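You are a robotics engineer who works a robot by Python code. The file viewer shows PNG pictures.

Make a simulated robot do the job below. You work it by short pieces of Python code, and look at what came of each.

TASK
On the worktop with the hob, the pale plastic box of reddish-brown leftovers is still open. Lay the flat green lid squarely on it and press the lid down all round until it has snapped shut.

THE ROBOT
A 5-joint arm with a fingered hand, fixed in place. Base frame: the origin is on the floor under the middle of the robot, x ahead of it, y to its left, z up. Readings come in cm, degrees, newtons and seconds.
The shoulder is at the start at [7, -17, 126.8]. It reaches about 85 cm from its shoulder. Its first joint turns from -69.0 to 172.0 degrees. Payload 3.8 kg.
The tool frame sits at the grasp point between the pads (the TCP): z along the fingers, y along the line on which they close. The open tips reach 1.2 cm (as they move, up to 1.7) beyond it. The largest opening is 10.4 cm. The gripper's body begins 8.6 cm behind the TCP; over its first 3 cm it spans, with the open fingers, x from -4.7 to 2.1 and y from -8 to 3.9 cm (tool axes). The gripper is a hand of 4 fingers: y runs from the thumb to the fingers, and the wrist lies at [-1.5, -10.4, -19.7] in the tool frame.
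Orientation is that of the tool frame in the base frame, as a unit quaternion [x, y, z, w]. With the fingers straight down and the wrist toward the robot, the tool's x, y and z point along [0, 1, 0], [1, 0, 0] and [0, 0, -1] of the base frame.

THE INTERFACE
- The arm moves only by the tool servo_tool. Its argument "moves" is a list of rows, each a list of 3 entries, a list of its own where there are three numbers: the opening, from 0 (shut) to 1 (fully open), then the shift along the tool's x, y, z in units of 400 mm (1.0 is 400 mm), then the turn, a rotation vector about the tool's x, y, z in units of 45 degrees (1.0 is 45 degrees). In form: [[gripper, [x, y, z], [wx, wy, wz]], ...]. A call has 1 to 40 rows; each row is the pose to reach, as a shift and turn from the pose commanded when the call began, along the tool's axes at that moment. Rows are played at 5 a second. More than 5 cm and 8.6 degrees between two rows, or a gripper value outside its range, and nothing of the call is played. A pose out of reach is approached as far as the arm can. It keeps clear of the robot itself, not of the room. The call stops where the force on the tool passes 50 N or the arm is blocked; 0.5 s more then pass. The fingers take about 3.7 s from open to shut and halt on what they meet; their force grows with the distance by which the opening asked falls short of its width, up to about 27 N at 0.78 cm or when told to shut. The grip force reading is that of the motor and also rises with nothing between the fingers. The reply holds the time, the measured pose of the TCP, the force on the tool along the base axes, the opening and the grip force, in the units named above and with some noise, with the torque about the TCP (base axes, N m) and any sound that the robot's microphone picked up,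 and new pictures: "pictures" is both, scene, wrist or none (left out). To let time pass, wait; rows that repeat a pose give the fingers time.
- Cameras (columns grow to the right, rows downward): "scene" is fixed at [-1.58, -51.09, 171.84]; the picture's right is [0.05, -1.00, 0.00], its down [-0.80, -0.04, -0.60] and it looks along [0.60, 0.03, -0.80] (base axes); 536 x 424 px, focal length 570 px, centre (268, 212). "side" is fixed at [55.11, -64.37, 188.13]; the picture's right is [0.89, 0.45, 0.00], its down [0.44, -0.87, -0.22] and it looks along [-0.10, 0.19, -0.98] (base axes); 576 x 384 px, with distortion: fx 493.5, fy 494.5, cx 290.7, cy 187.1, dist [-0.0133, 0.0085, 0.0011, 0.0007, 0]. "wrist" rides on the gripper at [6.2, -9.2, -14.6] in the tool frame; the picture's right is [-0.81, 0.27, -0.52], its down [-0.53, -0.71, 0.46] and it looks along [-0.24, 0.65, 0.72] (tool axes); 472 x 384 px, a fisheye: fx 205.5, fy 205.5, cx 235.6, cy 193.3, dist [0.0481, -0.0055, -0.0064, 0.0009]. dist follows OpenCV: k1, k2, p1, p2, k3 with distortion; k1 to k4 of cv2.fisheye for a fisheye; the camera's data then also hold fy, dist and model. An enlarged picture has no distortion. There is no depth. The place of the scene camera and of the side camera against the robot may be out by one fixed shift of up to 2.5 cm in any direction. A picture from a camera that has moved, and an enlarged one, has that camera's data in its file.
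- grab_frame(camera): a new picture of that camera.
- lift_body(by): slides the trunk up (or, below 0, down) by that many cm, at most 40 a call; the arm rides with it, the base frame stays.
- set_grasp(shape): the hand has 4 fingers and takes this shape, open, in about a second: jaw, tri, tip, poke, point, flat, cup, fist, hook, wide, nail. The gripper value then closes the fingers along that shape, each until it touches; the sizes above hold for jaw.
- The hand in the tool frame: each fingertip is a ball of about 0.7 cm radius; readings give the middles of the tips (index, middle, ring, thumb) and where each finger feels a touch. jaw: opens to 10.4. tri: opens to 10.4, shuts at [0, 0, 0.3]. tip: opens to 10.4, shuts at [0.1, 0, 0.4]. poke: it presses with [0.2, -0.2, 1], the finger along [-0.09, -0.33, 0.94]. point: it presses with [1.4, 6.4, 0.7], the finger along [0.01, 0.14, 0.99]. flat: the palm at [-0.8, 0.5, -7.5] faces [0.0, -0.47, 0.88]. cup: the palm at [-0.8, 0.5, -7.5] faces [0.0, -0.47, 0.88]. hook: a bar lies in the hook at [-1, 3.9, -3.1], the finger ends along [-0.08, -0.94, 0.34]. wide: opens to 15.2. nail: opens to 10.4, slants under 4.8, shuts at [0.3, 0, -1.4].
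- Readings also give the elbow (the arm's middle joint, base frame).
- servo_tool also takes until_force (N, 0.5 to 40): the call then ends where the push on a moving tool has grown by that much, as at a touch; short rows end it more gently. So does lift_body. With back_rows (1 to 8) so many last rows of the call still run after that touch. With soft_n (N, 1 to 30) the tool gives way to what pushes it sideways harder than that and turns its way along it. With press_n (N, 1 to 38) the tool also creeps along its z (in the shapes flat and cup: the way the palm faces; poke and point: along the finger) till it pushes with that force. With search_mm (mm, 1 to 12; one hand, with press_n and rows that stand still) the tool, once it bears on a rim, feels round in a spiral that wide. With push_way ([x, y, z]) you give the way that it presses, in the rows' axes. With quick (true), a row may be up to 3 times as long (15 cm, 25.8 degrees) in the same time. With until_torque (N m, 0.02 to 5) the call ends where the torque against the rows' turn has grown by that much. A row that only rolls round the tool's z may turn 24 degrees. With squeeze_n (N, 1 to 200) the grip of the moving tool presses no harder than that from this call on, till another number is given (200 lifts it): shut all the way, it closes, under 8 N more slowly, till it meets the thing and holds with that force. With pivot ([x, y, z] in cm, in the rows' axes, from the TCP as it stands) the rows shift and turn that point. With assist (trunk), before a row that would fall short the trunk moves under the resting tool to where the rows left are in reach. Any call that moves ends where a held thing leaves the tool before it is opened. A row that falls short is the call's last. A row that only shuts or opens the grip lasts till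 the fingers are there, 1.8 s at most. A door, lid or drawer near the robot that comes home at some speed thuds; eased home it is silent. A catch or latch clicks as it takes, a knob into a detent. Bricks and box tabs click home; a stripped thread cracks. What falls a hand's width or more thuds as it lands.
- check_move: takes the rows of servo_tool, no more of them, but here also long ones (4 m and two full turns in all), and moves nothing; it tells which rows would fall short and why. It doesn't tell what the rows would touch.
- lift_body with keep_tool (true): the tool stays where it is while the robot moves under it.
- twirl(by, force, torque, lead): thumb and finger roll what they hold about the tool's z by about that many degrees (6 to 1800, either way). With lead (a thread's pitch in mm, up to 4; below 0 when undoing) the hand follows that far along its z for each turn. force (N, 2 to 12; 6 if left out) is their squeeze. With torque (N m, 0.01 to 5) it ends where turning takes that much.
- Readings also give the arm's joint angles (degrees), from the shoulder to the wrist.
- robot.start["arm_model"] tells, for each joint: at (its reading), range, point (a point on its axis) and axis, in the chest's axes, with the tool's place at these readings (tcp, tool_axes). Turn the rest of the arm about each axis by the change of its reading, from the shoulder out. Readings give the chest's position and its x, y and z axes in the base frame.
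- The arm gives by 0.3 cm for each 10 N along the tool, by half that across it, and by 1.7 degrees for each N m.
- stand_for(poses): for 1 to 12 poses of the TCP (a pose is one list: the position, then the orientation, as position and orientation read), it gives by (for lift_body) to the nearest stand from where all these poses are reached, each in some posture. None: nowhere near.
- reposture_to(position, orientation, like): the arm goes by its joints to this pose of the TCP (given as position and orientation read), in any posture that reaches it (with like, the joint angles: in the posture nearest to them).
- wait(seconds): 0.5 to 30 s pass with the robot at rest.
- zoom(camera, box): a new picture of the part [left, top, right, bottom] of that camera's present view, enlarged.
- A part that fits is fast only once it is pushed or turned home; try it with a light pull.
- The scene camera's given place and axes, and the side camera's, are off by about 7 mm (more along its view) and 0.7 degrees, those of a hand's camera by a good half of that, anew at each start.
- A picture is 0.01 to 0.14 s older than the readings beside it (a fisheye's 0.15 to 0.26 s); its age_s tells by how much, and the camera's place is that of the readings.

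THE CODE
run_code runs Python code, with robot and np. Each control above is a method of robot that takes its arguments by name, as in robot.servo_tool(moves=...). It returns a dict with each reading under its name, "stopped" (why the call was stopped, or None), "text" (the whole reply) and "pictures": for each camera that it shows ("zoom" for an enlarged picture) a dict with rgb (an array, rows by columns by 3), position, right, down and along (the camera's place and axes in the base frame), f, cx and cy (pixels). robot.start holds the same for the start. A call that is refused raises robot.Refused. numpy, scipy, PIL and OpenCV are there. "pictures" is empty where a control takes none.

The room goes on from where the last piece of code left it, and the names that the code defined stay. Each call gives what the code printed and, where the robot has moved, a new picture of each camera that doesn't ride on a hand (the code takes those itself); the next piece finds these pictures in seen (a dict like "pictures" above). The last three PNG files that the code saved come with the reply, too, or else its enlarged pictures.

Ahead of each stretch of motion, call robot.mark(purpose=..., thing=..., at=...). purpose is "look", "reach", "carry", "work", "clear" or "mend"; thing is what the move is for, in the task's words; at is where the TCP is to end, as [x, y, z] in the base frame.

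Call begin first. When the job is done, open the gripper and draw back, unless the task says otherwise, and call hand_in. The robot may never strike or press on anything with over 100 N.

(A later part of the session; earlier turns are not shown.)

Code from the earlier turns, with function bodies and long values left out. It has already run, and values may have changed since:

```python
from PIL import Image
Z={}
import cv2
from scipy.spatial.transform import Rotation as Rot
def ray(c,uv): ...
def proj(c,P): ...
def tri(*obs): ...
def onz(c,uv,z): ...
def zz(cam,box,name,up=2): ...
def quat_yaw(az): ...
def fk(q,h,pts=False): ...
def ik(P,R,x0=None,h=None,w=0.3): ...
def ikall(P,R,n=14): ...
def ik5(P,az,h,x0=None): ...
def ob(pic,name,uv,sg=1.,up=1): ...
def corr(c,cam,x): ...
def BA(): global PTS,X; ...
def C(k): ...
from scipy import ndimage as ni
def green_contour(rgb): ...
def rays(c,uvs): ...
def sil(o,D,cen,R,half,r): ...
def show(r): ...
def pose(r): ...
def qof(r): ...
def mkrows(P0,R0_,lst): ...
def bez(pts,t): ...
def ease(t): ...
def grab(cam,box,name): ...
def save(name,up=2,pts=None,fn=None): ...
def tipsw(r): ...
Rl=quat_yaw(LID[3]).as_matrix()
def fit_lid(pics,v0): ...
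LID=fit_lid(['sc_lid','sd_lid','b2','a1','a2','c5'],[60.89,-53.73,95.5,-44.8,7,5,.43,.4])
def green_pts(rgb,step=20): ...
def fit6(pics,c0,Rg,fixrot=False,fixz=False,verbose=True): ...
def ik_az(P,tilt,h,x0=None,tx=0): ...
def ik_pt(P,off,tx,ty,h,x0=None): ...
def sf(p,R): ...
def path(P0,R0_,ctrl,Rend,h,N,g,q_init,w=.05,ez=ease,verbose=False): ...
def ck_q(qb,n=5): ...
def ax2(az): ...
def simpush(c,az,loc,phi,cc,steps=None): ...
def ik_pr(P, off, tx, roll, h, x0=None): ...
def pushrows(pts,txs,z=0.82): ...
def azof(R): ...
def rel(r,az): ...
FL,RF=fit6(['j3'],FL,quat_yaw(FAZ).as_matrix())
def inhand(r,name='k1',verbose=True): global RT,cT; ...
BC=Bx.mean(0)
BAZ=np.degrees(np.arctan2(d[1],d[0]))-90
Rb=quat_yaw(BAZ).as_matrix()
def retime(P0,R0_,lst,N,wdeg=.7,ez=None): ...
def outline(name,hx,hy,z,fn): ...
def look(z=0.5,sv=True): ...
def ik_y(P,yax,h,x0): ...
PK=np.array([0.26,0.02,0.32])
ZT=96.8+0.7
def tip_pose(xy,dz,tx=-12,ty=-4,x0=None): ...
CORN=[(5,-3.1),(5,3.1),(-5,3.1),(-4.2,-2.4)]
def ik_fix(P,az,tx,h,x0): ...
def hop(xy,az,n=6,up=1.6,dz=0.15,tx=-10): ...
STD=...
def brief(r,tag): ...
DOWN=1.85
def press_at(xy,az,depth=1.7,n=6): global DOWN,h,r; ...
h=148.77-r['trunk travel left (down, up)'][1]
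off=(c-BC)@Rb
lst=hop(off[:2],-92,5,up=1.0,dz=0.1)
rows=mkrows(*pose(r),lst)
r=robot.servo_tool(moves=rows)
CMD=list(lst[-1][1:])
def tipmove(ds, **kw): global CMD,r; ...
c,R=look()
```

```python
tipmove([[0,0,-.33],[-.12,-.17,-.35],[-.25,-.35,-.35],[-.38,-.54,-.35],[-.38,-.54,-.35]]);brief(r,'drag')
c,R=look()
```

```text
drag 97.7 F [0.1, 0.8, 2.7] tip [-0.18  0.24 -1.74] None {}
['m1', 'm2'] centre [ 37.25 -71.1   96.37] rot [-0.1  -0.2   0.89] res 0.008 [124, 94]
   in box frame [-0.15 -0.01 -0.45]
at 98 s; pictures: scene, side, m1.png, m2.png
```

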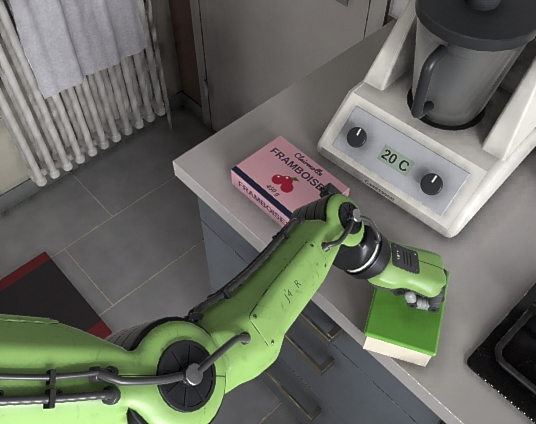

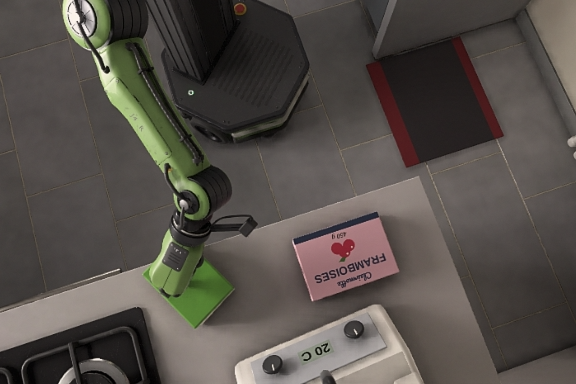

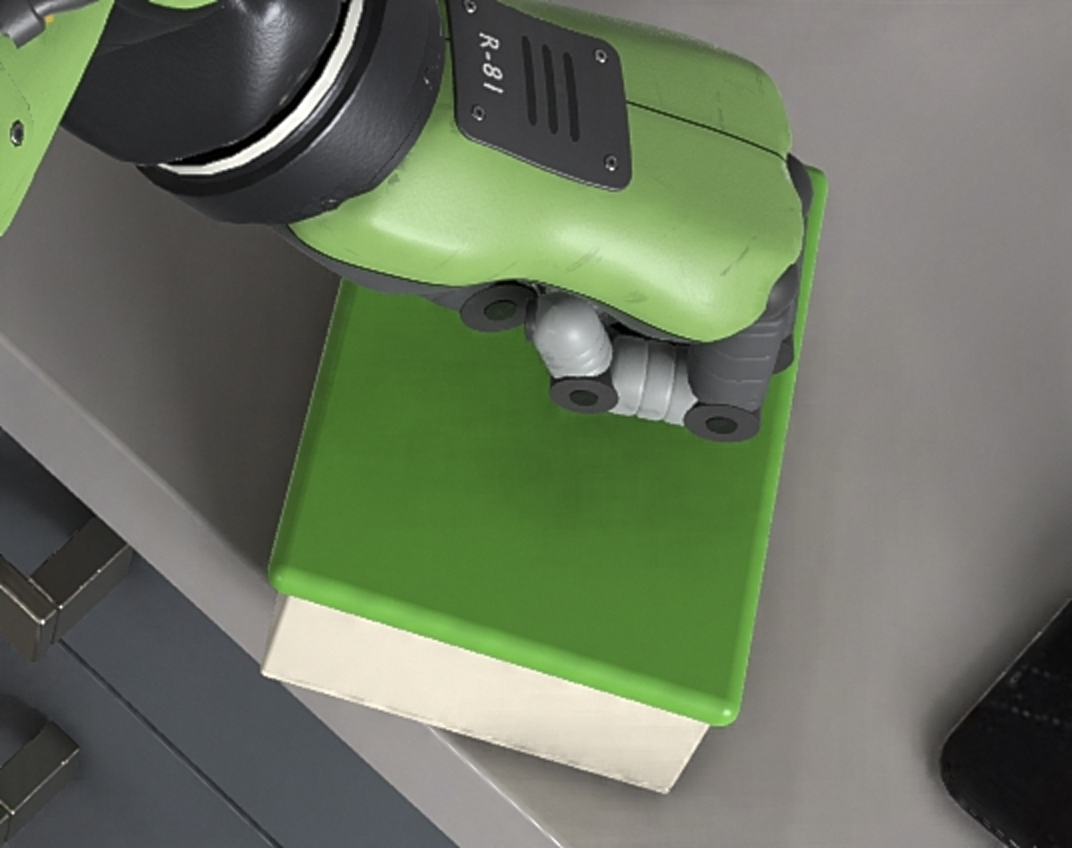

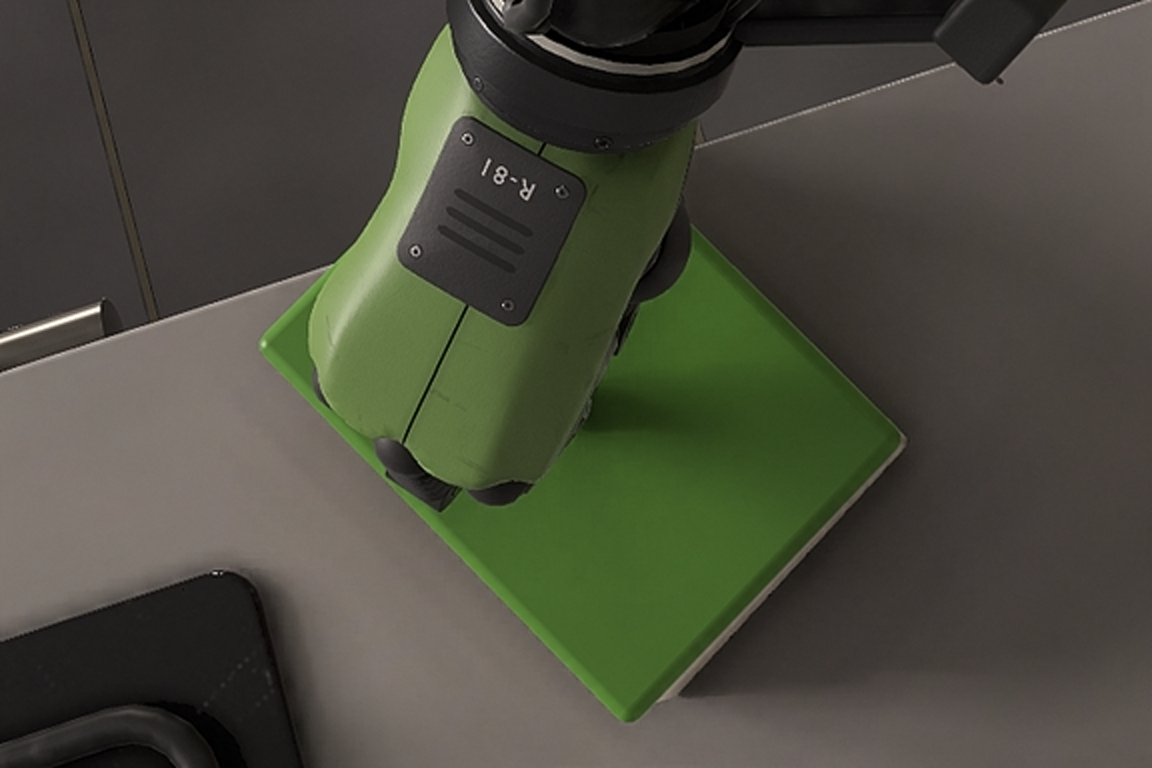

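```python
robot.mark(purpose='work',thing='flat green lid',at=list(map(float,BC+[0,0,1.9])))
tipmove([[.13,0,0],[.13,0,.3],[.13,0,.7],[.13,0,1.1],[.13,0,1.4],[.13,0,1.6],[.13,0,1.6],[.13,0,1.6],[.13,0,1.6]]);brief(r,'press');print(r['text'])
c,R=look()
```

```text
press 100.0 F [-5.4, -4.1, 30.5] tip [ 0.3  -0.8  -1.68] None {'mean force': [-4.48, -5.31, 29.41]}
time_s: 100.0
position: [37.5, -71.56, 97.6]
orientation: [0.995, -0.018, 0.027, 0.094]
force: [-5.4, -4.1, 30.5]
mean force: [-4.48, -5.31, 29.41]
torque: [0.24, -0.23, -0.02]
opening: 0.0
gripper_force: 0.1
shape: poke
fingertips: [[0.36, -1.1, -0.19], [-0.87, -0.41, -4.69], [-2.55, -0.74, -5.53], [0.61, -0.32, -4.08]]
touch: [[0.79, -0.98, 0.62], -, -, -]
joint angles: [11.1, 48.0, 0.0, 48.2, 0.0, -54.8, 85.3]
elbow: [14.42, -42.17, 124.66]
joints allow a turn about the tool's z of: [0.0, 0.0]
trunk travel left (down, up): [-91.7, 2.3]
chest position: [-0.5, 0.5, 146.43]
chest axes: [[1.0, 0.0, 0.0033], [0.0001, 1.0, -0.0034], [-0.0033, 0.0034, 1.0]]
['m1', 'm2'] centre [ 37.93 -70.79  96.03] rot [-0.08 -3.41  0.98] res 0.004 [45, 30]
   in box frame [ 0.43 -0.49 -0.11]
at 100 s; pictures: scene, side, m1.png, m2.png
```

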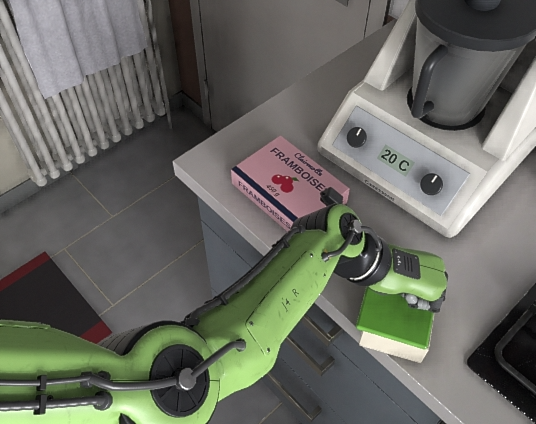

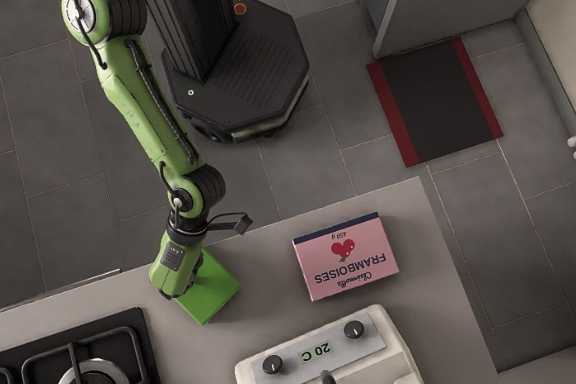

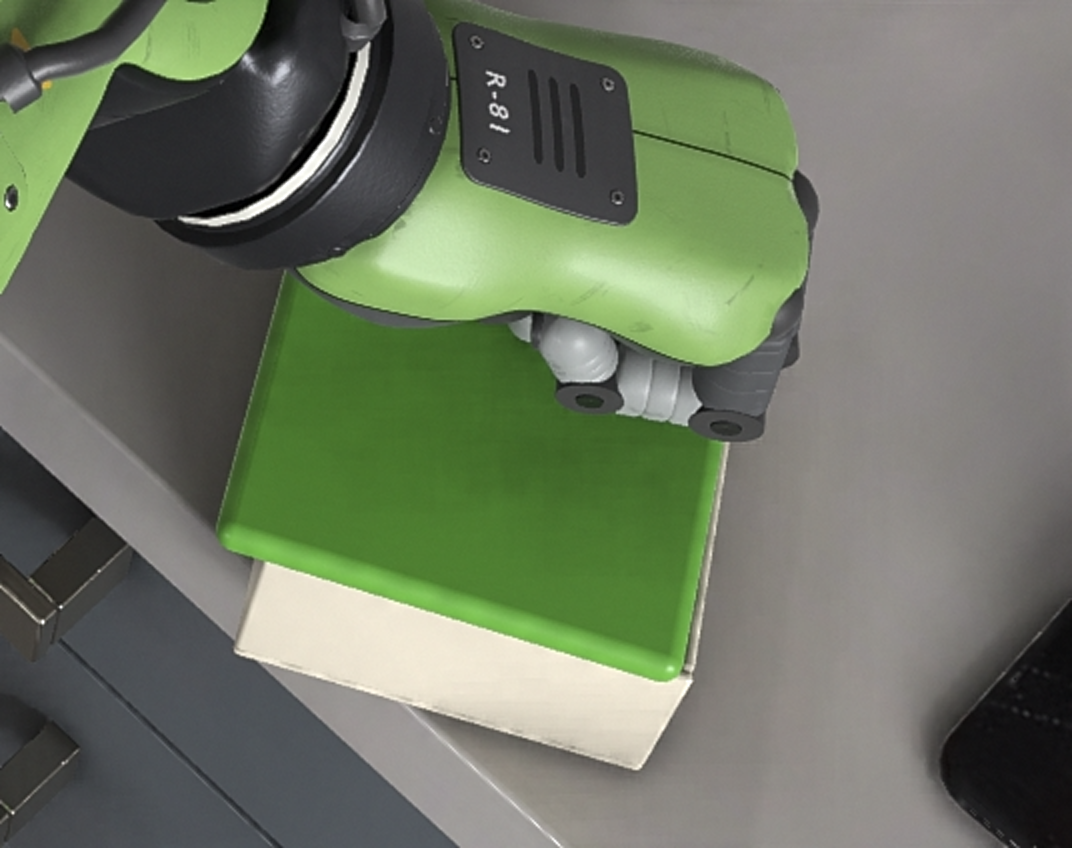

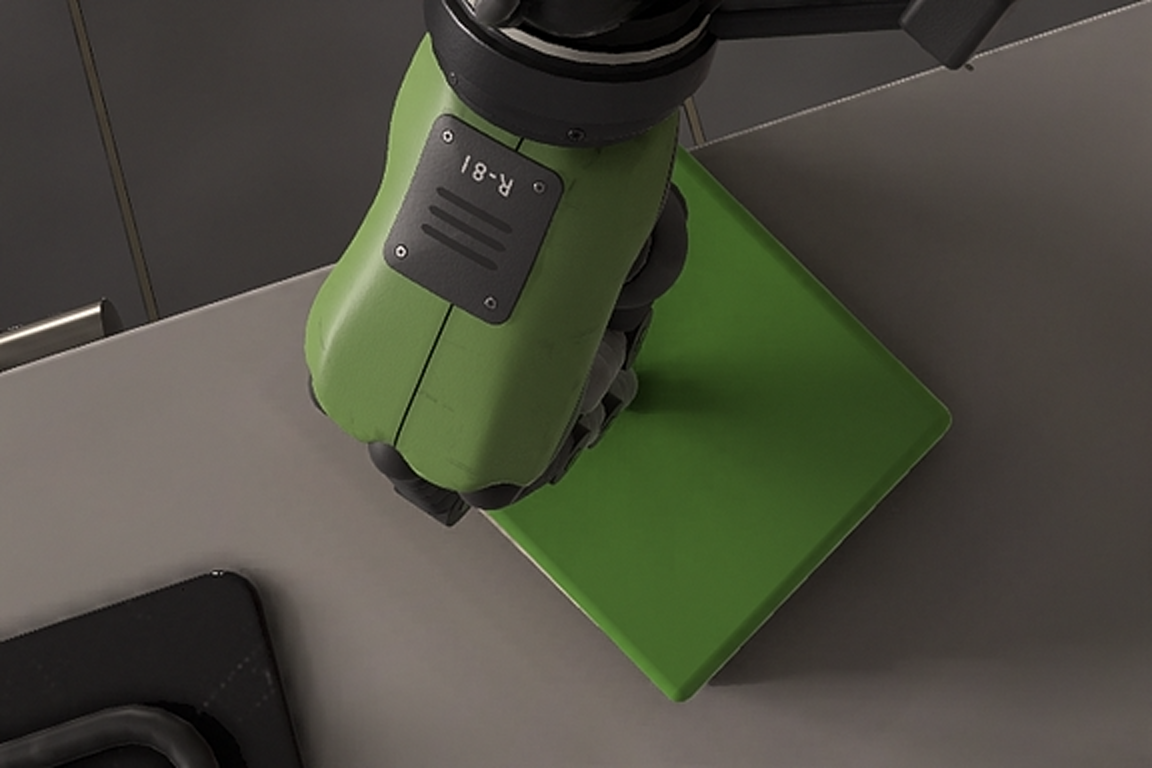

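```python
def rect(name,c,R,ppc=24,zt=-0.4):
    xs=np.arange(-7.3,7.3,1/ppc);ys=np.arange(-5.3,5.3,1/ppc);xs-=xs.mean();ys-=ys.mean()
    Xg,Yg=np.meshgrid(xs,ys);P=np.stack([Xg,Yg,np.full_like(Xg,zt)],-1).reshape(-1,3)@R.T+c
    uv=(proj(C(name),P)-.5).reshape(*Xg.shape,2).astype(np.float32)
    im=cv2.remap(Z[name]['rgb'].astype(np.float32),uv[...,0],uv[...,1],cv2.INTER_LINEAR)
    m=((im[...,1]-(im[...,0]+im[...,2])/2)>18)&(im[...,0]<.7*im[...,1])&(np.abs(Xg)<6.5)&(np.abs(Yg)<4.5)
    return im,ni.binary_erosion(m,iterations=5)
def hp(im,m,s1=1.2,s2=10):
    g=np.log(im[...,1]+im[...,0]*.5+1);f=lambda s_:ni.gaussian_filter(g*m,s_)/(ni.gaussian_filter(m*1.,s_)+1e-6)
    return (f(s1)-f(s2))*m
RE={}
for k in['sc_lid','sd_lid','c5','a1']:
    cc,RR=fit6([k],LID[:3],Rl,True,True,verbose=False);RE[k]=rect(k,cc,RR)
cc,RR=fit6(['e3'],np.array([60.7,-53.5,99.6]),Rl,verbose=False);RE['e3']=rect('e3',cc,RR)
cc,RR=fit6(['i2'],np.array([45.8,-6.4,.43]),quat_yaw(-57.2).as_matrix(),verbose=False);RE['i2']=rect('i2',cc,RR)
cc,RR=fit6(['j3'],FL,RF,verbose=False);RE['j3']=rect('j3',cc,RR)
cc,RR=fit6(['k1'],BC+[0,0,.6],Rb,verbose=False);RE['k1']=rect('k1',cc,RR)
tiles=[np.clip(128+hp(*RE[k])*9000,0,255).astype(np.uint8) for k in RE]+[np.zeros_like(RE['k1'][1],np.uint8)]
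Image.fromarray(np.vstack([np.hstack(tiles[i:i+3]) for i in(0,3,6)])).save('tex.png');print(list(RE))
H={k:hp(*RE[k],1.0,4) for k in RE}
def cor(a,b):
    m=(a!=0)&(b!=0);return np.corrcoef(a[m],b[m])[0,1]
ks=list(RE)
for i,a in enumerate(ks):
    for b in ks[i+1:]:print(a,b,np.array([cor(H[a],x) for x in(H[b],H[b][::-1,::-1],H[b][::-1],H[b][:,::-1])]))
```

```text
['sc_lid', 'sd_lid', 'c5', 'a1', 'e3', 'i2', 'j3', 'k1']
sc_lid sd_lid [-0.01 -0.03  0.   -0.  ]
sc_lid c5 [ 0.03 -0.    0.   -0.  ]
sc_lid a1 [-0.02 -0.    0.02 -0.01]
sc_lid e3 [ 0.01  0.03  0.   -0.01]
sc_lid i2 [-0.01  0.01 -0.01 -0.01]
sc_lid j3 [-0.01 -0.02 -0.01  0.01]
sc_lid k1 [ 0.02 -0.01 -0.01  0.01]
sd_lid c5 [ 0.01  0.01 -0.01 -0.01]
sd_lid a1 [ 0.    0.01 -0.01  0.02]
sd_lid e3 [0.01 0.01 0.02 0.02]
sd_lid i2 [-0.02 -0.    0.02  0.01]
sd_lid j3 [ 0.02  0.   -0.   -0.02]
sd_lid k1 [ 0.02 -0.01  0.    0.01]
c5 a1 [ 0.04 -0.    0.01  0.01]
c5 e3 [ 0.   -0.02  0.   -0.04]
c5 i2 [ 0.02  0.01  0.03 -0.02]
c5 j3 [-0.02  0.02  0.   -0.02]
c5 k1 [ 0.    0.02 -0.01 -0.04]
a1 e3 [-0.03  0.01 -0.02  0.01]
a1 i2 [-0.01  0.03  0.02 -0.02]
a1 j3 [ 0.   -0.   -0.04 -0.02]
a1 k1 [-0.02  0.01 -0.03 -0.03]
e3 i2 [ 0.01  0.01 -0.    0.  ]
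e3 j3 [-0.07  0.01  0.04  0.06]
e3 k1 [0.03 0.08 0.18 0.39]
i2 j3 [-0.01  0.01  0.01  0.01]
i2 k1 [0.   0.   0.01 0.02]
j3 k1 [ 0.05 -0.   -0.04  0.09]
at 100 s; pictures: tex.png
```

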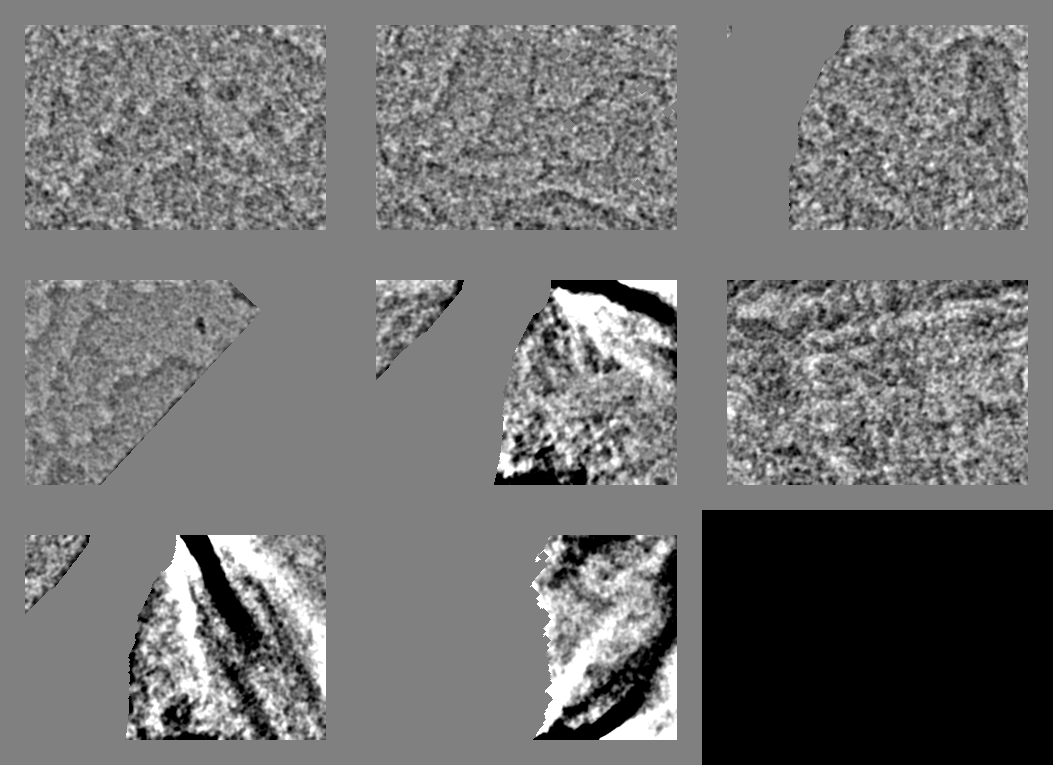

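```python
robot.mark(purpose='mend',thing='flat green lid',at=list(map(float,BC+[0,0,1.9])))
tipmove([[0,0,-.4],[0,0,-.8],[0,0,-1.2],[0,0,-1.55],[0,0,-1.55],[0,0,-1.55]]);brief(r,'unload');print(r['fingertips'])
grab('scene',[345,245,465,375],'m1');grab('side',[130,225,245,335],'m2');save('m1');save('m2')
grab('wrist',[110,150,310,340],'m3');save('m3')
c,R=fit6(['m1','m2'],BC+Rb@[.6,-1.2,-.45],Rb,True,True);print((c-BC)@Rb)
```

```text
unload 101.9 F [-0.2, -0.1, 1.0] tip [-0.06 -0.08 -1.62] None {'mean force': [0.37, 0.41, 2.7]}
[[0.27, -0.37, 0.21], [-0.87, -0.41, -4.69], [-2.55, -0.74, -5.53], [0.61, -0.32, -4.08]]
['m1', 'm2'] centre [ 37.51 -70.78  96.37] rot [-0.   -0.    0.93] res 0.007 [106, 88]
[ 0.01 -0.38 -0.45]
at 102 s; pictures: scene, side, m1.png, m2.png, m3.png
```

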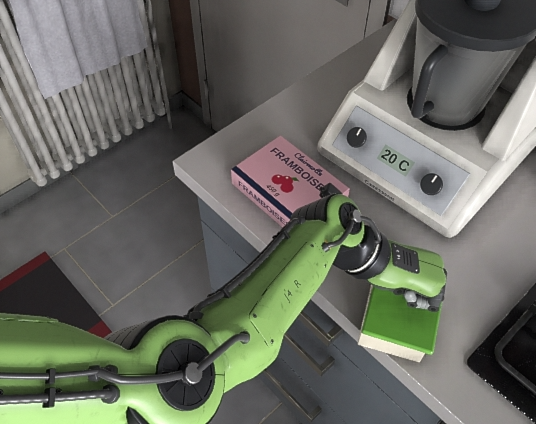

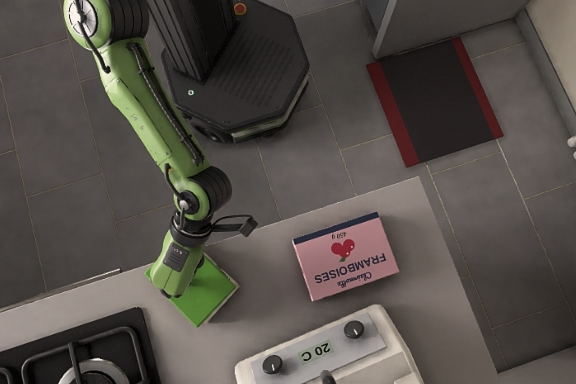

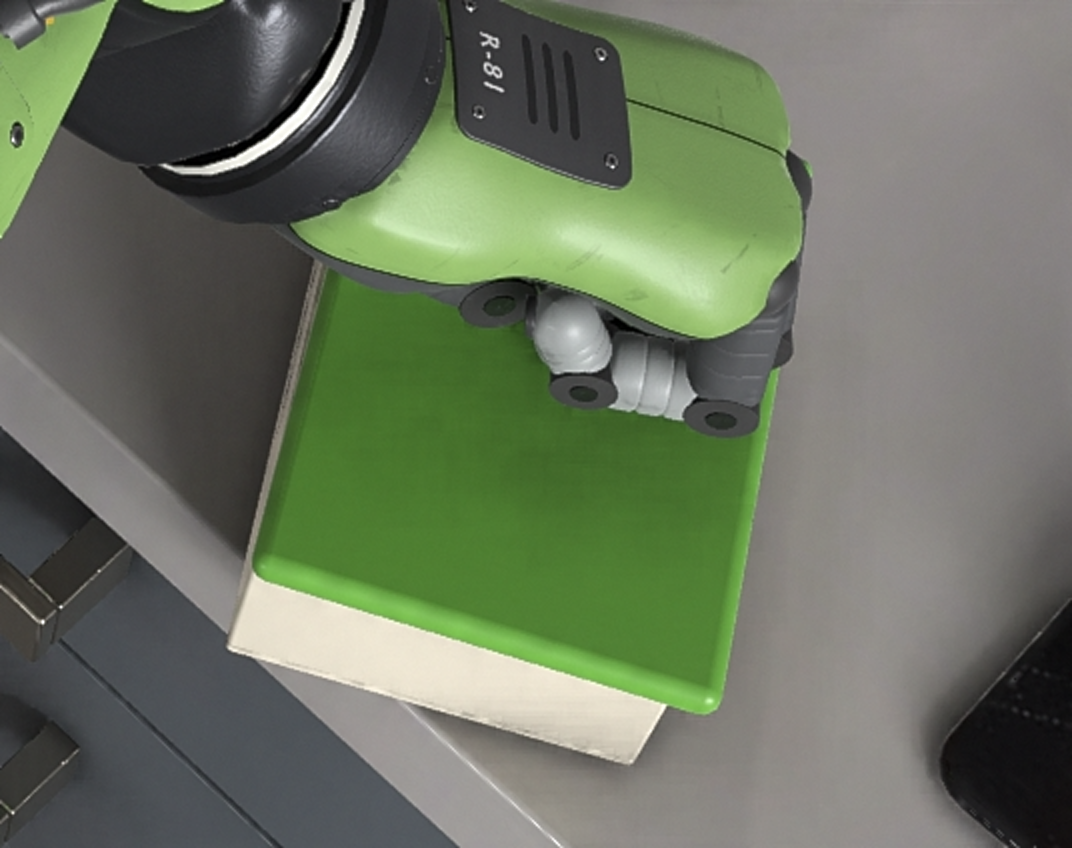

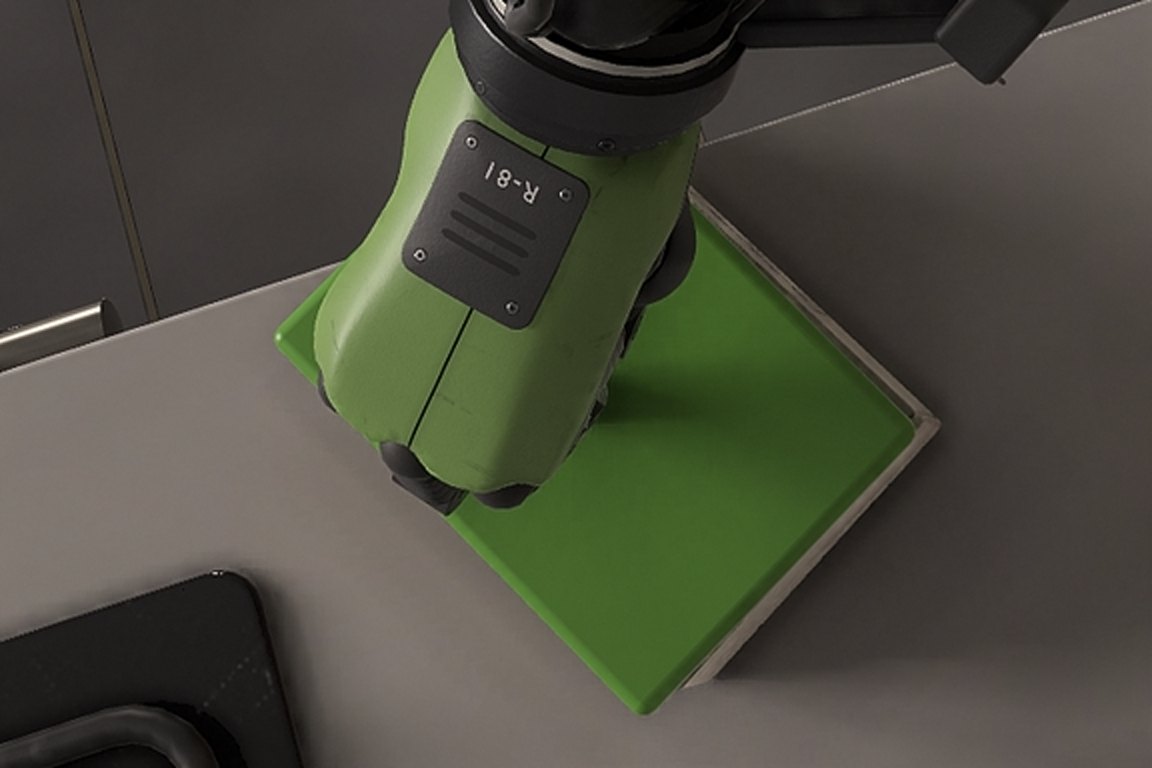

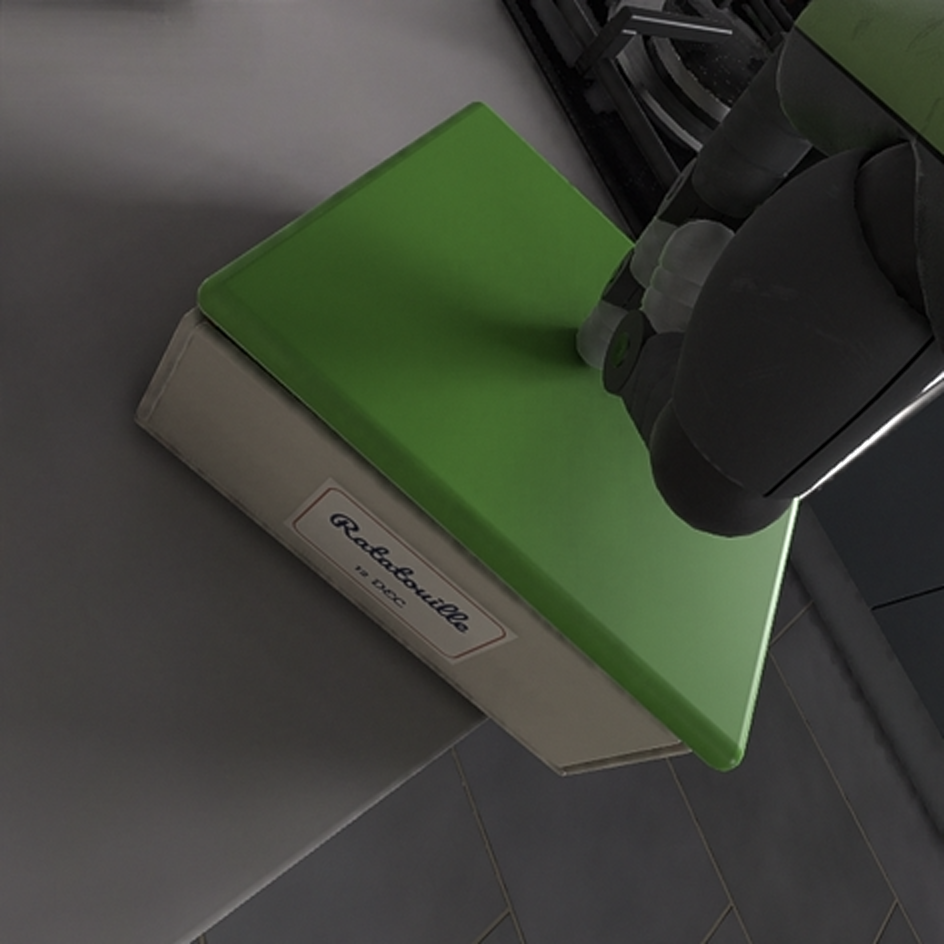

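```python
ZW=PTS['wc'][2];BC0=BC.copy();BAZ0=BAZ;Rb0=Rb.copy()
def face_corners(name):
    a=Z[name]['rgb'].astype(np.float32);g=cv2.resize(a[...,0],None,fx=4,fy=4,interpolation=cv2.INTER_CUBIC)
    m=ni.binary_opening(g>190,iterations=6);lab,n=ni.label(m)
    u=(proj(C(name),BC+Rb@[-6.5,0,3.2])[0]*4).astype(int);m=lab==lab[u[1],u[0]]
    cs,_=cv2.findContours(m.astype(np.uint8),cv2.RETR_EXTERNAL,cv2.CHAIN_APPROX_NONE);cn=(max(cs,key=len)[:,0,:]+.5)/4
    A=cn[np.argmax(cn@[-1,.6])];B_=cn[np.argmax(cn@[.5,1])];d=(B_-A)/np.linalg.norm(B_-A);nn=np.array([d[1],-d[0]])
    t=(cn-A)@d;hgt=(cn-A)@nn;Ln=np.linalg.norm(B_-A)
    def line(p):
        c0=p.mean(0);n_=np.linalg.svd(p-c0,full_matrices=False)[2][1];return np.r_[n_,-n_@c0]
    lb=line(cn[(np.abs(hgt)<4)&(t>8)&(t<Ln-8)]);ll=line(cn[(hgt>4)&(hgt<22)&(t<Ln/2)]);lr=line(cn[(hgt>4)&(hgt<22)&(t>Ln/2)])
    out=[]
    for l in(ll,lr):
        x=np.cross(l,lb);out.append(onz(C(name),x[:2]/x[2],ZW))
    return np.array(out)
F0=face_corners('sc_box');print((F0-BC)@Rb,(face_corners('f1')-BC)@Rb)
def track(name='m1'):
    global BC,BAZ,Rb
    F=face_corners(name);an=lambda F:np.degrees(np.arctan2(*(F[1]-F[0])[[1,0]]))
    BAZ=BAZ0+an(F)-an(F0);Rb=quat_yaw(BAZ).as_matrix();BC=F.mean(0)-Rb@((F0.mean(0)-BC0)@Rb0)
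    print('box moved',(BC-BC0)@Rb0,round(BAZ-BAZ0,2))
LC=c.copy()
def look(sv=True):
    global LC
    grab('scene',[345,245,465,375],'m1');grab('side',[130,225,245,335],'m2')
    if sv:save('m1');save('m2')
    track()
    c,R=fit6(['m1','m2'],np.r_[LC[:2],96.38],Rb,True,True);LC=c;print('   lid in box frame',(c-BC)@Rb);return c,R
c,R=look(False);d=-((c-BC)@Rb);d[2]=0
if np.linalg.norm(d)<1.2:
    tipmove([d*.3+[0,0,.05],d*.65+[0,0,.05],d*.95+[0,0,.05],d*.95+[0,0,.05]]);brief(r,'drag')
    c,R=look()
```

```text
[[-6.71 -4.56  4.77]
 [-6.59  4.55  4.77]] [[-6.72 -4.55  4.77]
 [-6.53  4.58  4.77]]
box moved [ 0.43 -0.94  0.  ] 0.86
['m1', 'm2'] centre [ 37.5  -70.78  96.38] rot [-0.    0.    1.79] res 0.008 [106, 88]
   lid in box frame [-0.43  0.55 -0.46]
drag 102.8 F [-0.3, -1.1, 1.8] tip [-0.01  0.31 -1.83] None {}
box moved [ 0.41 -1.36  0.  ] 0.52
['m1', 'm2'] centre [ 38.01 -70.36  96.38] rot [-0.    0.01  1.35] res 0.009 [103, 88]
   lid in box frame [-0.03  0.43 -0.46]
at 103 s; pictures: scene, side, m1.png, m2.png
```

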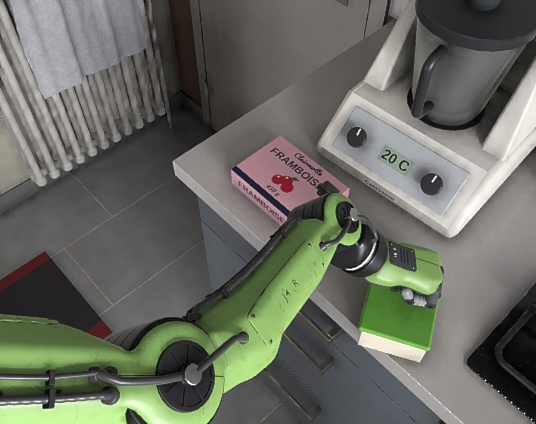

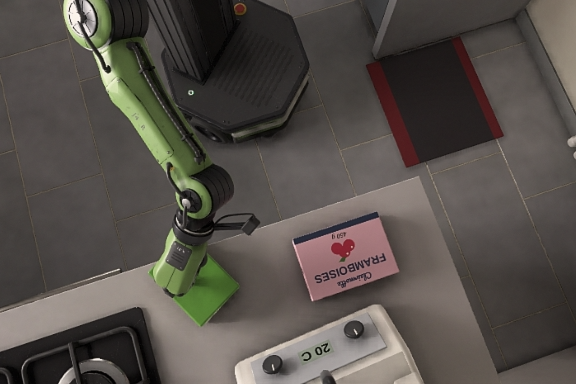

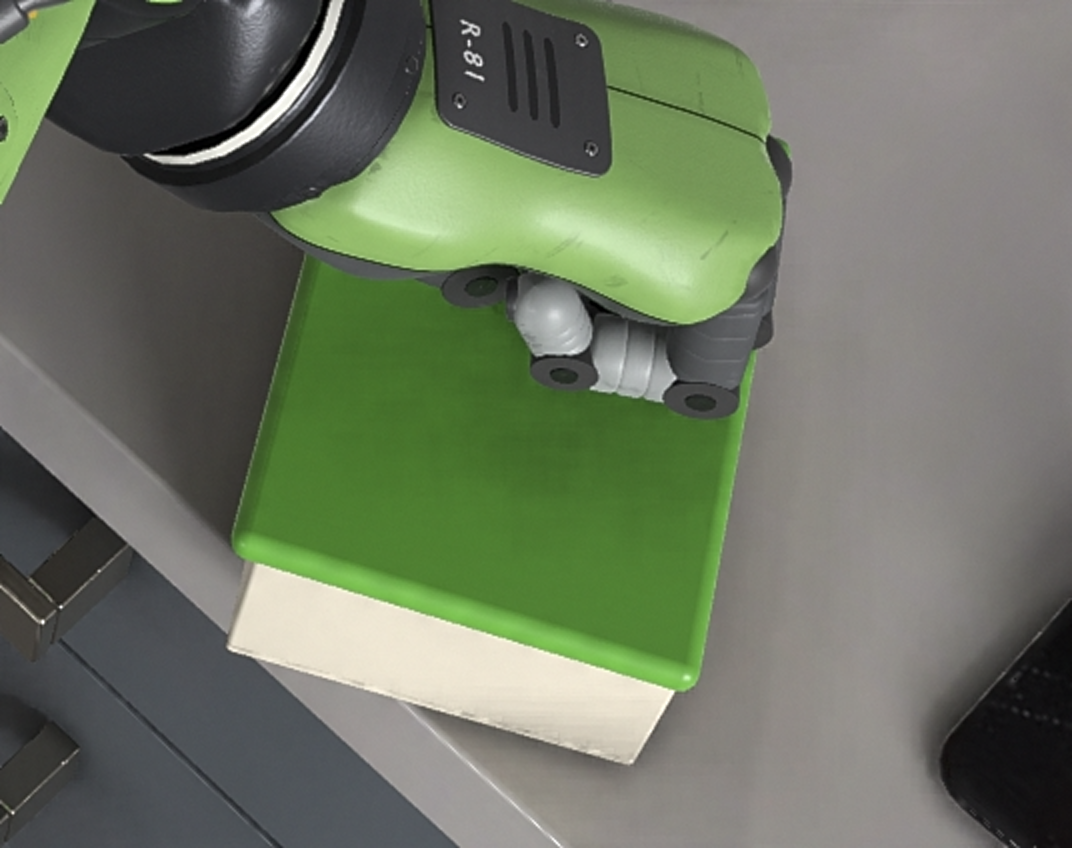

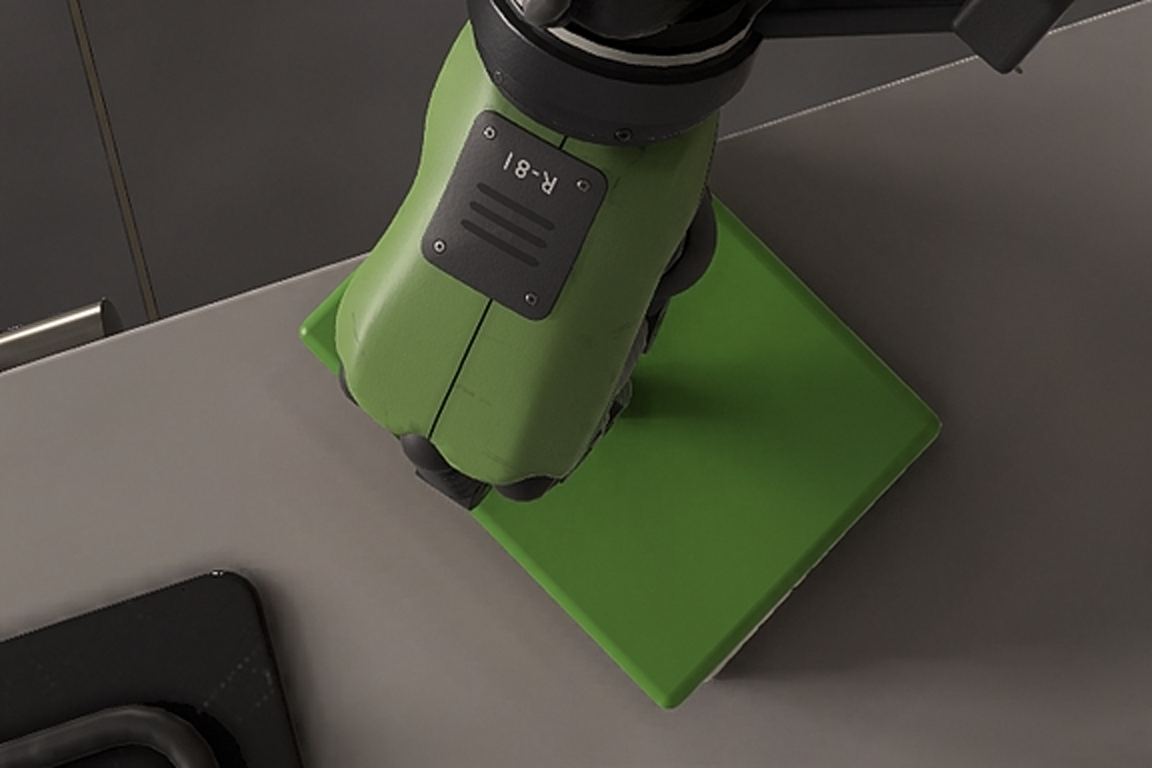

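```python
REF=Z['m1']['rgb'].copy();UV0=np.array([(261,674),(667,794)])/2;UV1=np.array([(228,650),(632,765)])/2
F0=np.array([onz(C('m1'),u,ZW) for u in UV0])
def face_corners(name):
    up=lambda a:cv2.resize(a.astype(np.float32).mean(2),None,fx=4,fy=4,interpolation=cv2.INTER_CUBIC)
    A=up(REF);B_=up(Z[name]['rgb']);out=[]
    for u in UV1:
        x,y=(u*4).astype(int);T=A[y-60:y+50,x-55:x+55]
        x0,y0=max(0,x-400),max(0,y-400)
        m=cv2.matchTemplate(B_[y0:y+400,x0:x+400],T,cv2.TM_CCOEFF_NORMED);_,sc,_,l=cv2.minMaxLoc(m)
        if sc<.93:print('weak match',sc)
        out.append(onz(C(name),np.array([l[0]+x0+55,l[1]+y0+60])/4,ZW))
    return np.array(out)
c,R=look(False)
robot.mark(purpose='work',thing='flat green lid',at=list(map(float,BC+[0,0,1])))
tipmove([[0,0,-.5],[0,0,-1.0]]);brief(r,'up')
r=robot.set_grasp(shape='fist');show(r)
c,R=look()
grab('wrist',[110,150,310,340],'m3');save('m3')
```

```text
box moved [ 0.38 -0.9   0.  ] 0.6
['m1', 'm2'] centre [ 38.01 -70.36  96.38] rot [-0.    0.01  1.42] res 0.008 [103, 88]
   lid in box frame [ 0.   -0.02 -0.46]
up 103.6 F [-0.5, -0.4, -0.1] tip [-0.02  0.49 -2.43] None {}
{'stopped': None, 'time_s': 105.2, 'position': [37.6, -70.84, 98.64], 'orientation': [0.996, -0.018, -0.02, 0.088], 'force': [-0.6, 0.1, -0.2], 'torque': [0.04, 0.03, 0.0], 'opening': 0.0, 'gripper_force': 0.1, 'shape': 'fist', 'fingertips': [[0.57, -0.53, -5.58], [-0.96, -0.77, -5.45], [-2.55, -1.09, -5.58], [1.99, 2.12, -1.94]], 'joint angles': [11.9, 48.3, 0.0, 52.0, 0.0, -63.1, 81.1], 'elbow': [14.25, -42.1, 124.97], 'trunk travel left (down, up)': [-91.7, 2.3], 'chest position': [-0.06, -0.02, 146.45]}
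box moved [ 0.38 -0.9   0.  ] 0.6
['m1', 'm2'] centre [ 38.01 -70.34  96.38] rot [-0.   -0.    1.51] res 0.007 [108, 91]
   lid in box frame [-0.   -0.05 -0.46]
at 105 s; pictures: scene, side, m1.png, m2.png, m3.png
```

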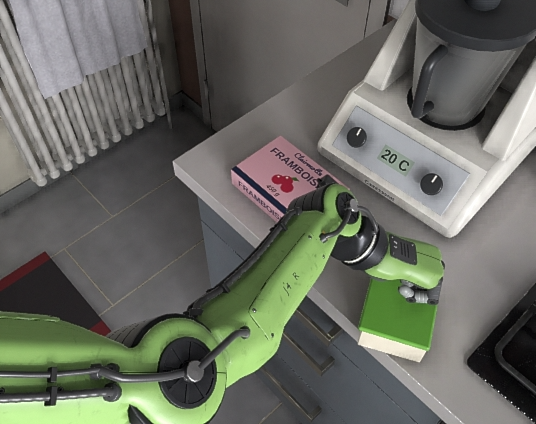

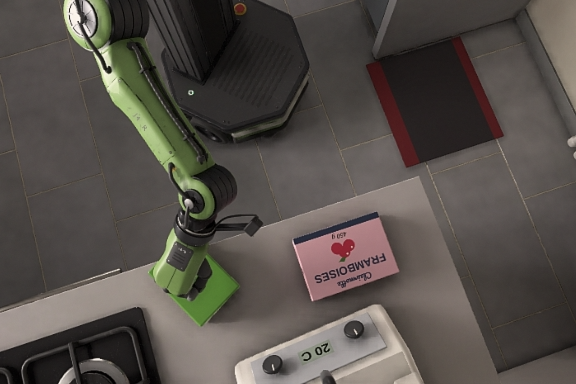

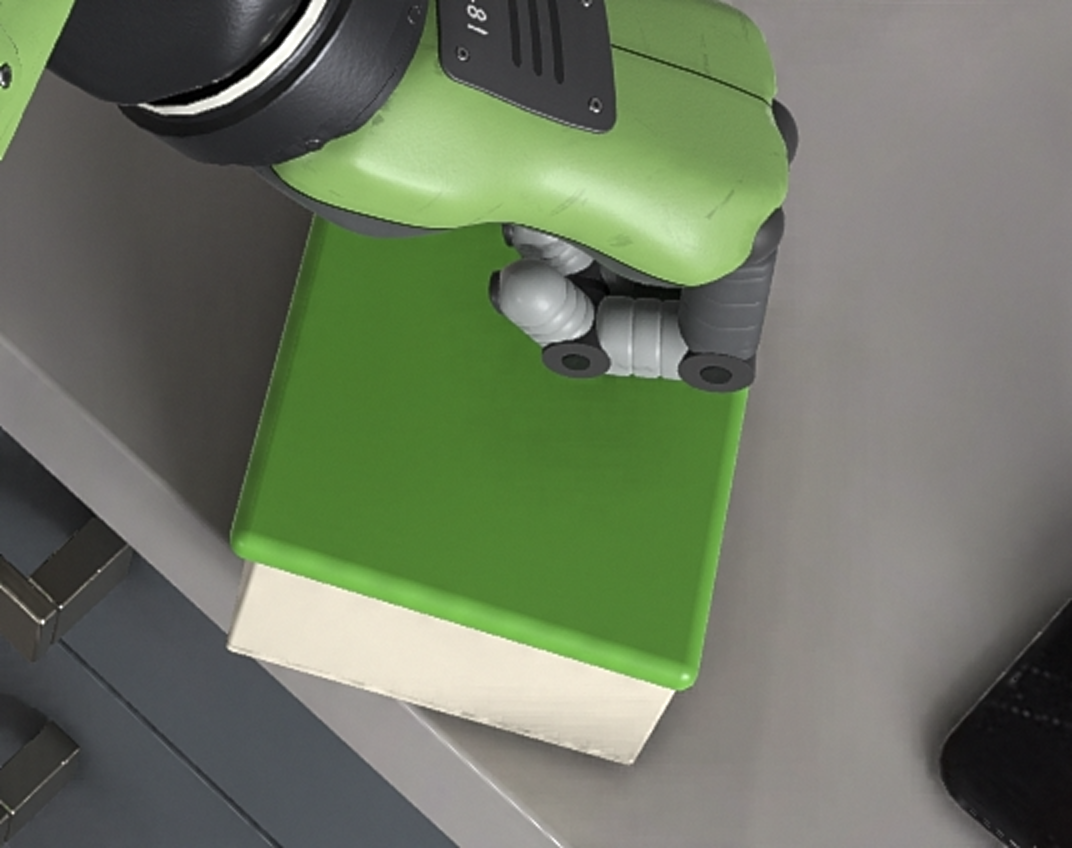

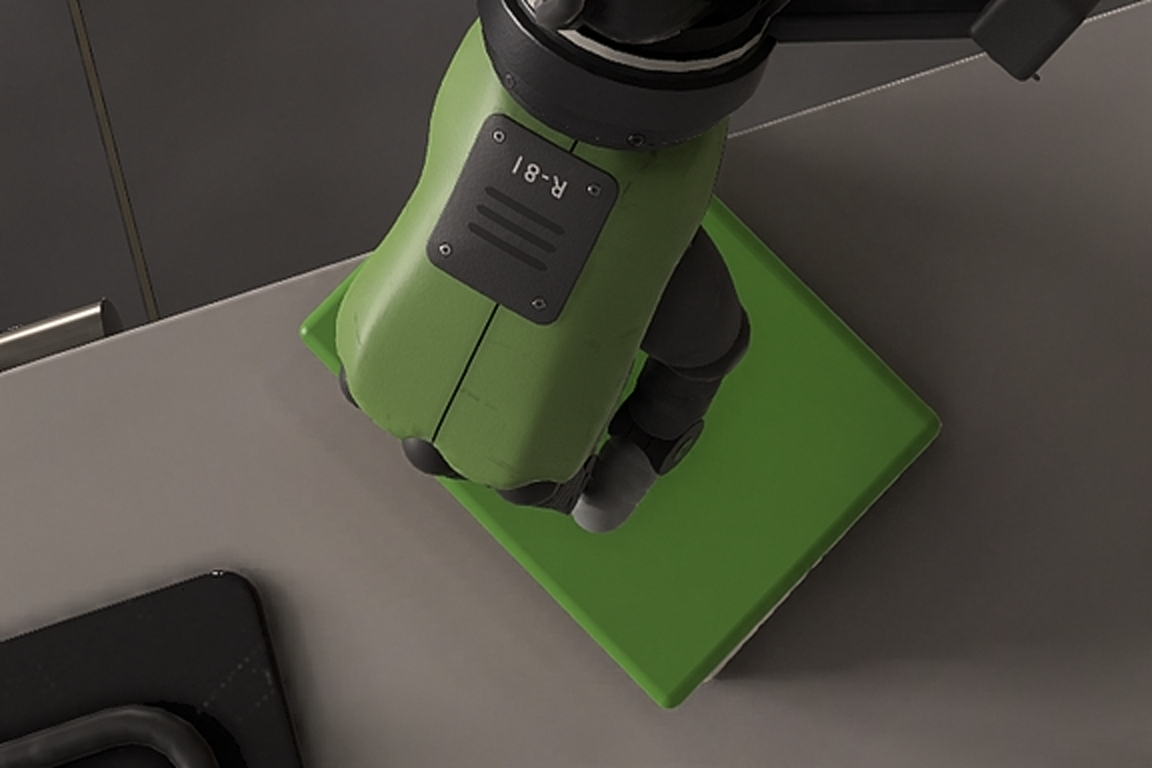

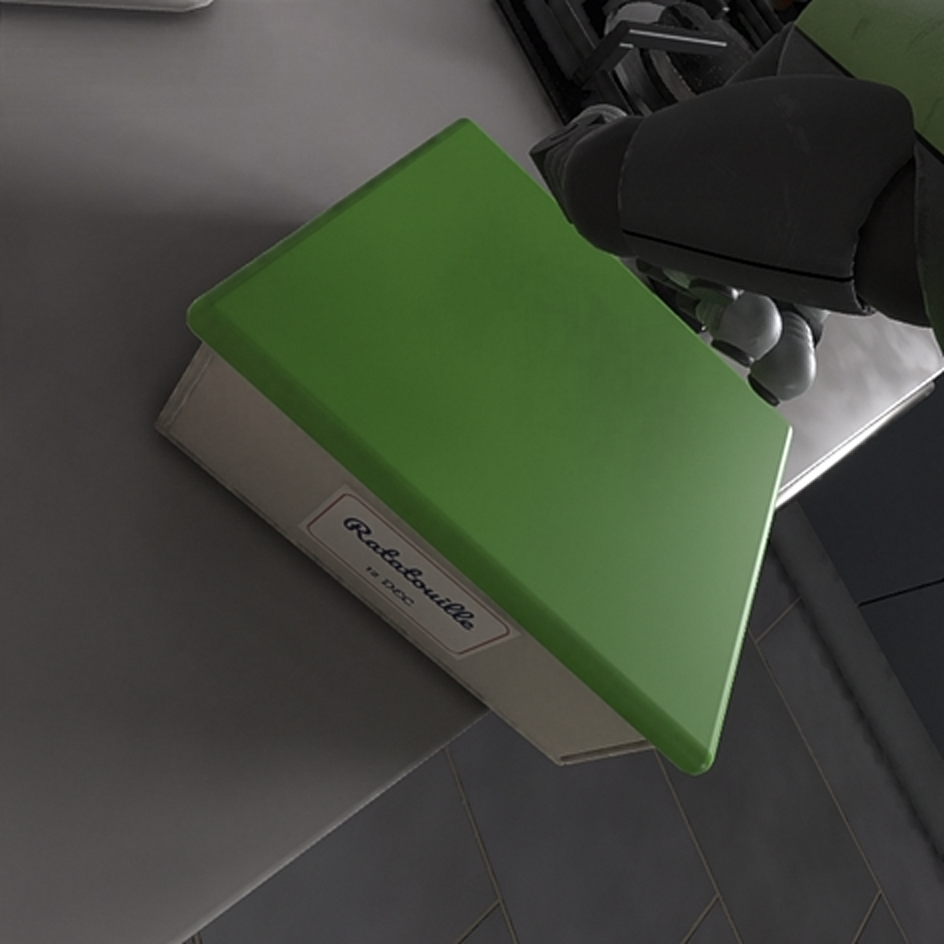

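```python
PK=np.array([0,2,-2.2]);h=148.77-r['trunk travel left (down, up)'][1]
def tyof(R):return np.degrees(Rot.from_matrix(quat_yaw(azof(R)).as_matrix().T@R).as_rotvec())
for az,tx in[(-92,-10),(-96,-6),(-100,-3),(-105,0)]:
    for xy in[(0,0)]+CORN:
        P=BC+Rb@[xy[0],xy[1],0];P[2]=ZT
        q,e=ik_fix(P,az,tx,h,qof(r)[0]);print(az,tx,xy,q,round(e,2),tyof(fk(q,h)[1]))
def cop(r):
    F=np.array(r['force']);T=np.array(r['torque'])*100;P,R=pose(r)
    d=np.cross(F,T)/(F@F);p=P+d;p=p+F*(96.8-p[2])/F[2];return (p-BC)@Rb,R.T@(p-P)
```

```text
-92 -10 (0, 0) [  1.99  47.22  56.5  -49.02  97.61] 0.18 [-9.48 12.8  -1.07]
-92 -10 (5, -3.1) [  9.64  44.12  51.63 -43.77  95.49] 1.27 [-6.69 19.22 -1.13]
-92 -10 (5, 3.1) [ 18.58  45.53  28.93 -23.58  92.16] 0.59 [-8.41 24.1  -1.8 ]
-92 -10 (-5, 3.1) [  5.44  47.71  51.72 -62.72  82.88] 0.0 [-9.99 -7.31  0.64]
-92 -10 (-4.2, -2.4) [ -3.84  47.13  68.11 -65.06  95.6 ] 0.0 [-10.     2.38  -0.21]
-96 -6 (0, 0) [ 15.    44.53  46.04 -60.51  84.28] 0.0 [-6.    0.62 -0.03]
-96 -6 (5, -3.1) [ 12.33  43.28  49.67 -46.73  97.68] 0.5 [-4.69 19.76 -0.82]
-96 -6 (5, 3.1) [ 23.12  44.83  25.05 -27.12  92.36] 0.0 [-5.92 23.4  -1.23]
-96 -6 (-5, 3.1) [ 14.8   46.36  42.16 -66.67  75.99] 0.0 [ -5.98 -12.32   0.65]
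-96 -6 (-4.2, -2.4) [  8.58  44.19  57.54 -75.47  82.58] 0.0 [-5.99 -9.51  0.5 ]
-100 -3 (0, 0) [ 22.03  43.71  38.18 -62.94  81.21] 0.0 [-3.   -2.21  0.06]
-100 -3 (5, -3.1) [ 14.92  42.59  47.51 -49.12  99.88] 0.06 [-2.83 20.28 -0.51]
-100 -3 (5, 3.1) [ 31.49  44.27  15.55 -28.56  88.9 ] 0.0 [-2.97 21.14 -0.55]
-100 -3 (-5, 3.1) [ 21.66  45.83  33.86 -67.21  73.55] 0.0 [ -2.99 -13.56   0.36]
-100 -3 (-4.2, -2.4) [ 15.5   43.17  49.74 -78.47  78.79] 0.0 [ -2.99 -13.28   0.35]
-105 0 (0, 0) [ 28.83  43.3   29.43 -62.97  80.86] 0.0 [-0.   -2.66 -0.  ]
-105 0 (5, -3.1) [ 24.22  41.24  38.31 -55.42  94.44] 0.0 [ 0.   13.69  0.  ]
-105 0 (5, 3.1) [ 35.3   44.12   9.85 -26.18  93.15] 0.0 [ 0.   24.87  0.  ]
-105 0 (-5, 3.1) [ 29.04  45.71  23.95 -65.53  73.16] 0.0 [ -0.   -12.79  -0.  ]
-105 0 (-4.2, -2.4) [ 22.53  42.55  40.67 -79.52  77.15] 0.0 [  0.  -15.3  -0. ]
at 105 s; pictures: none, as the robot has not moved
```

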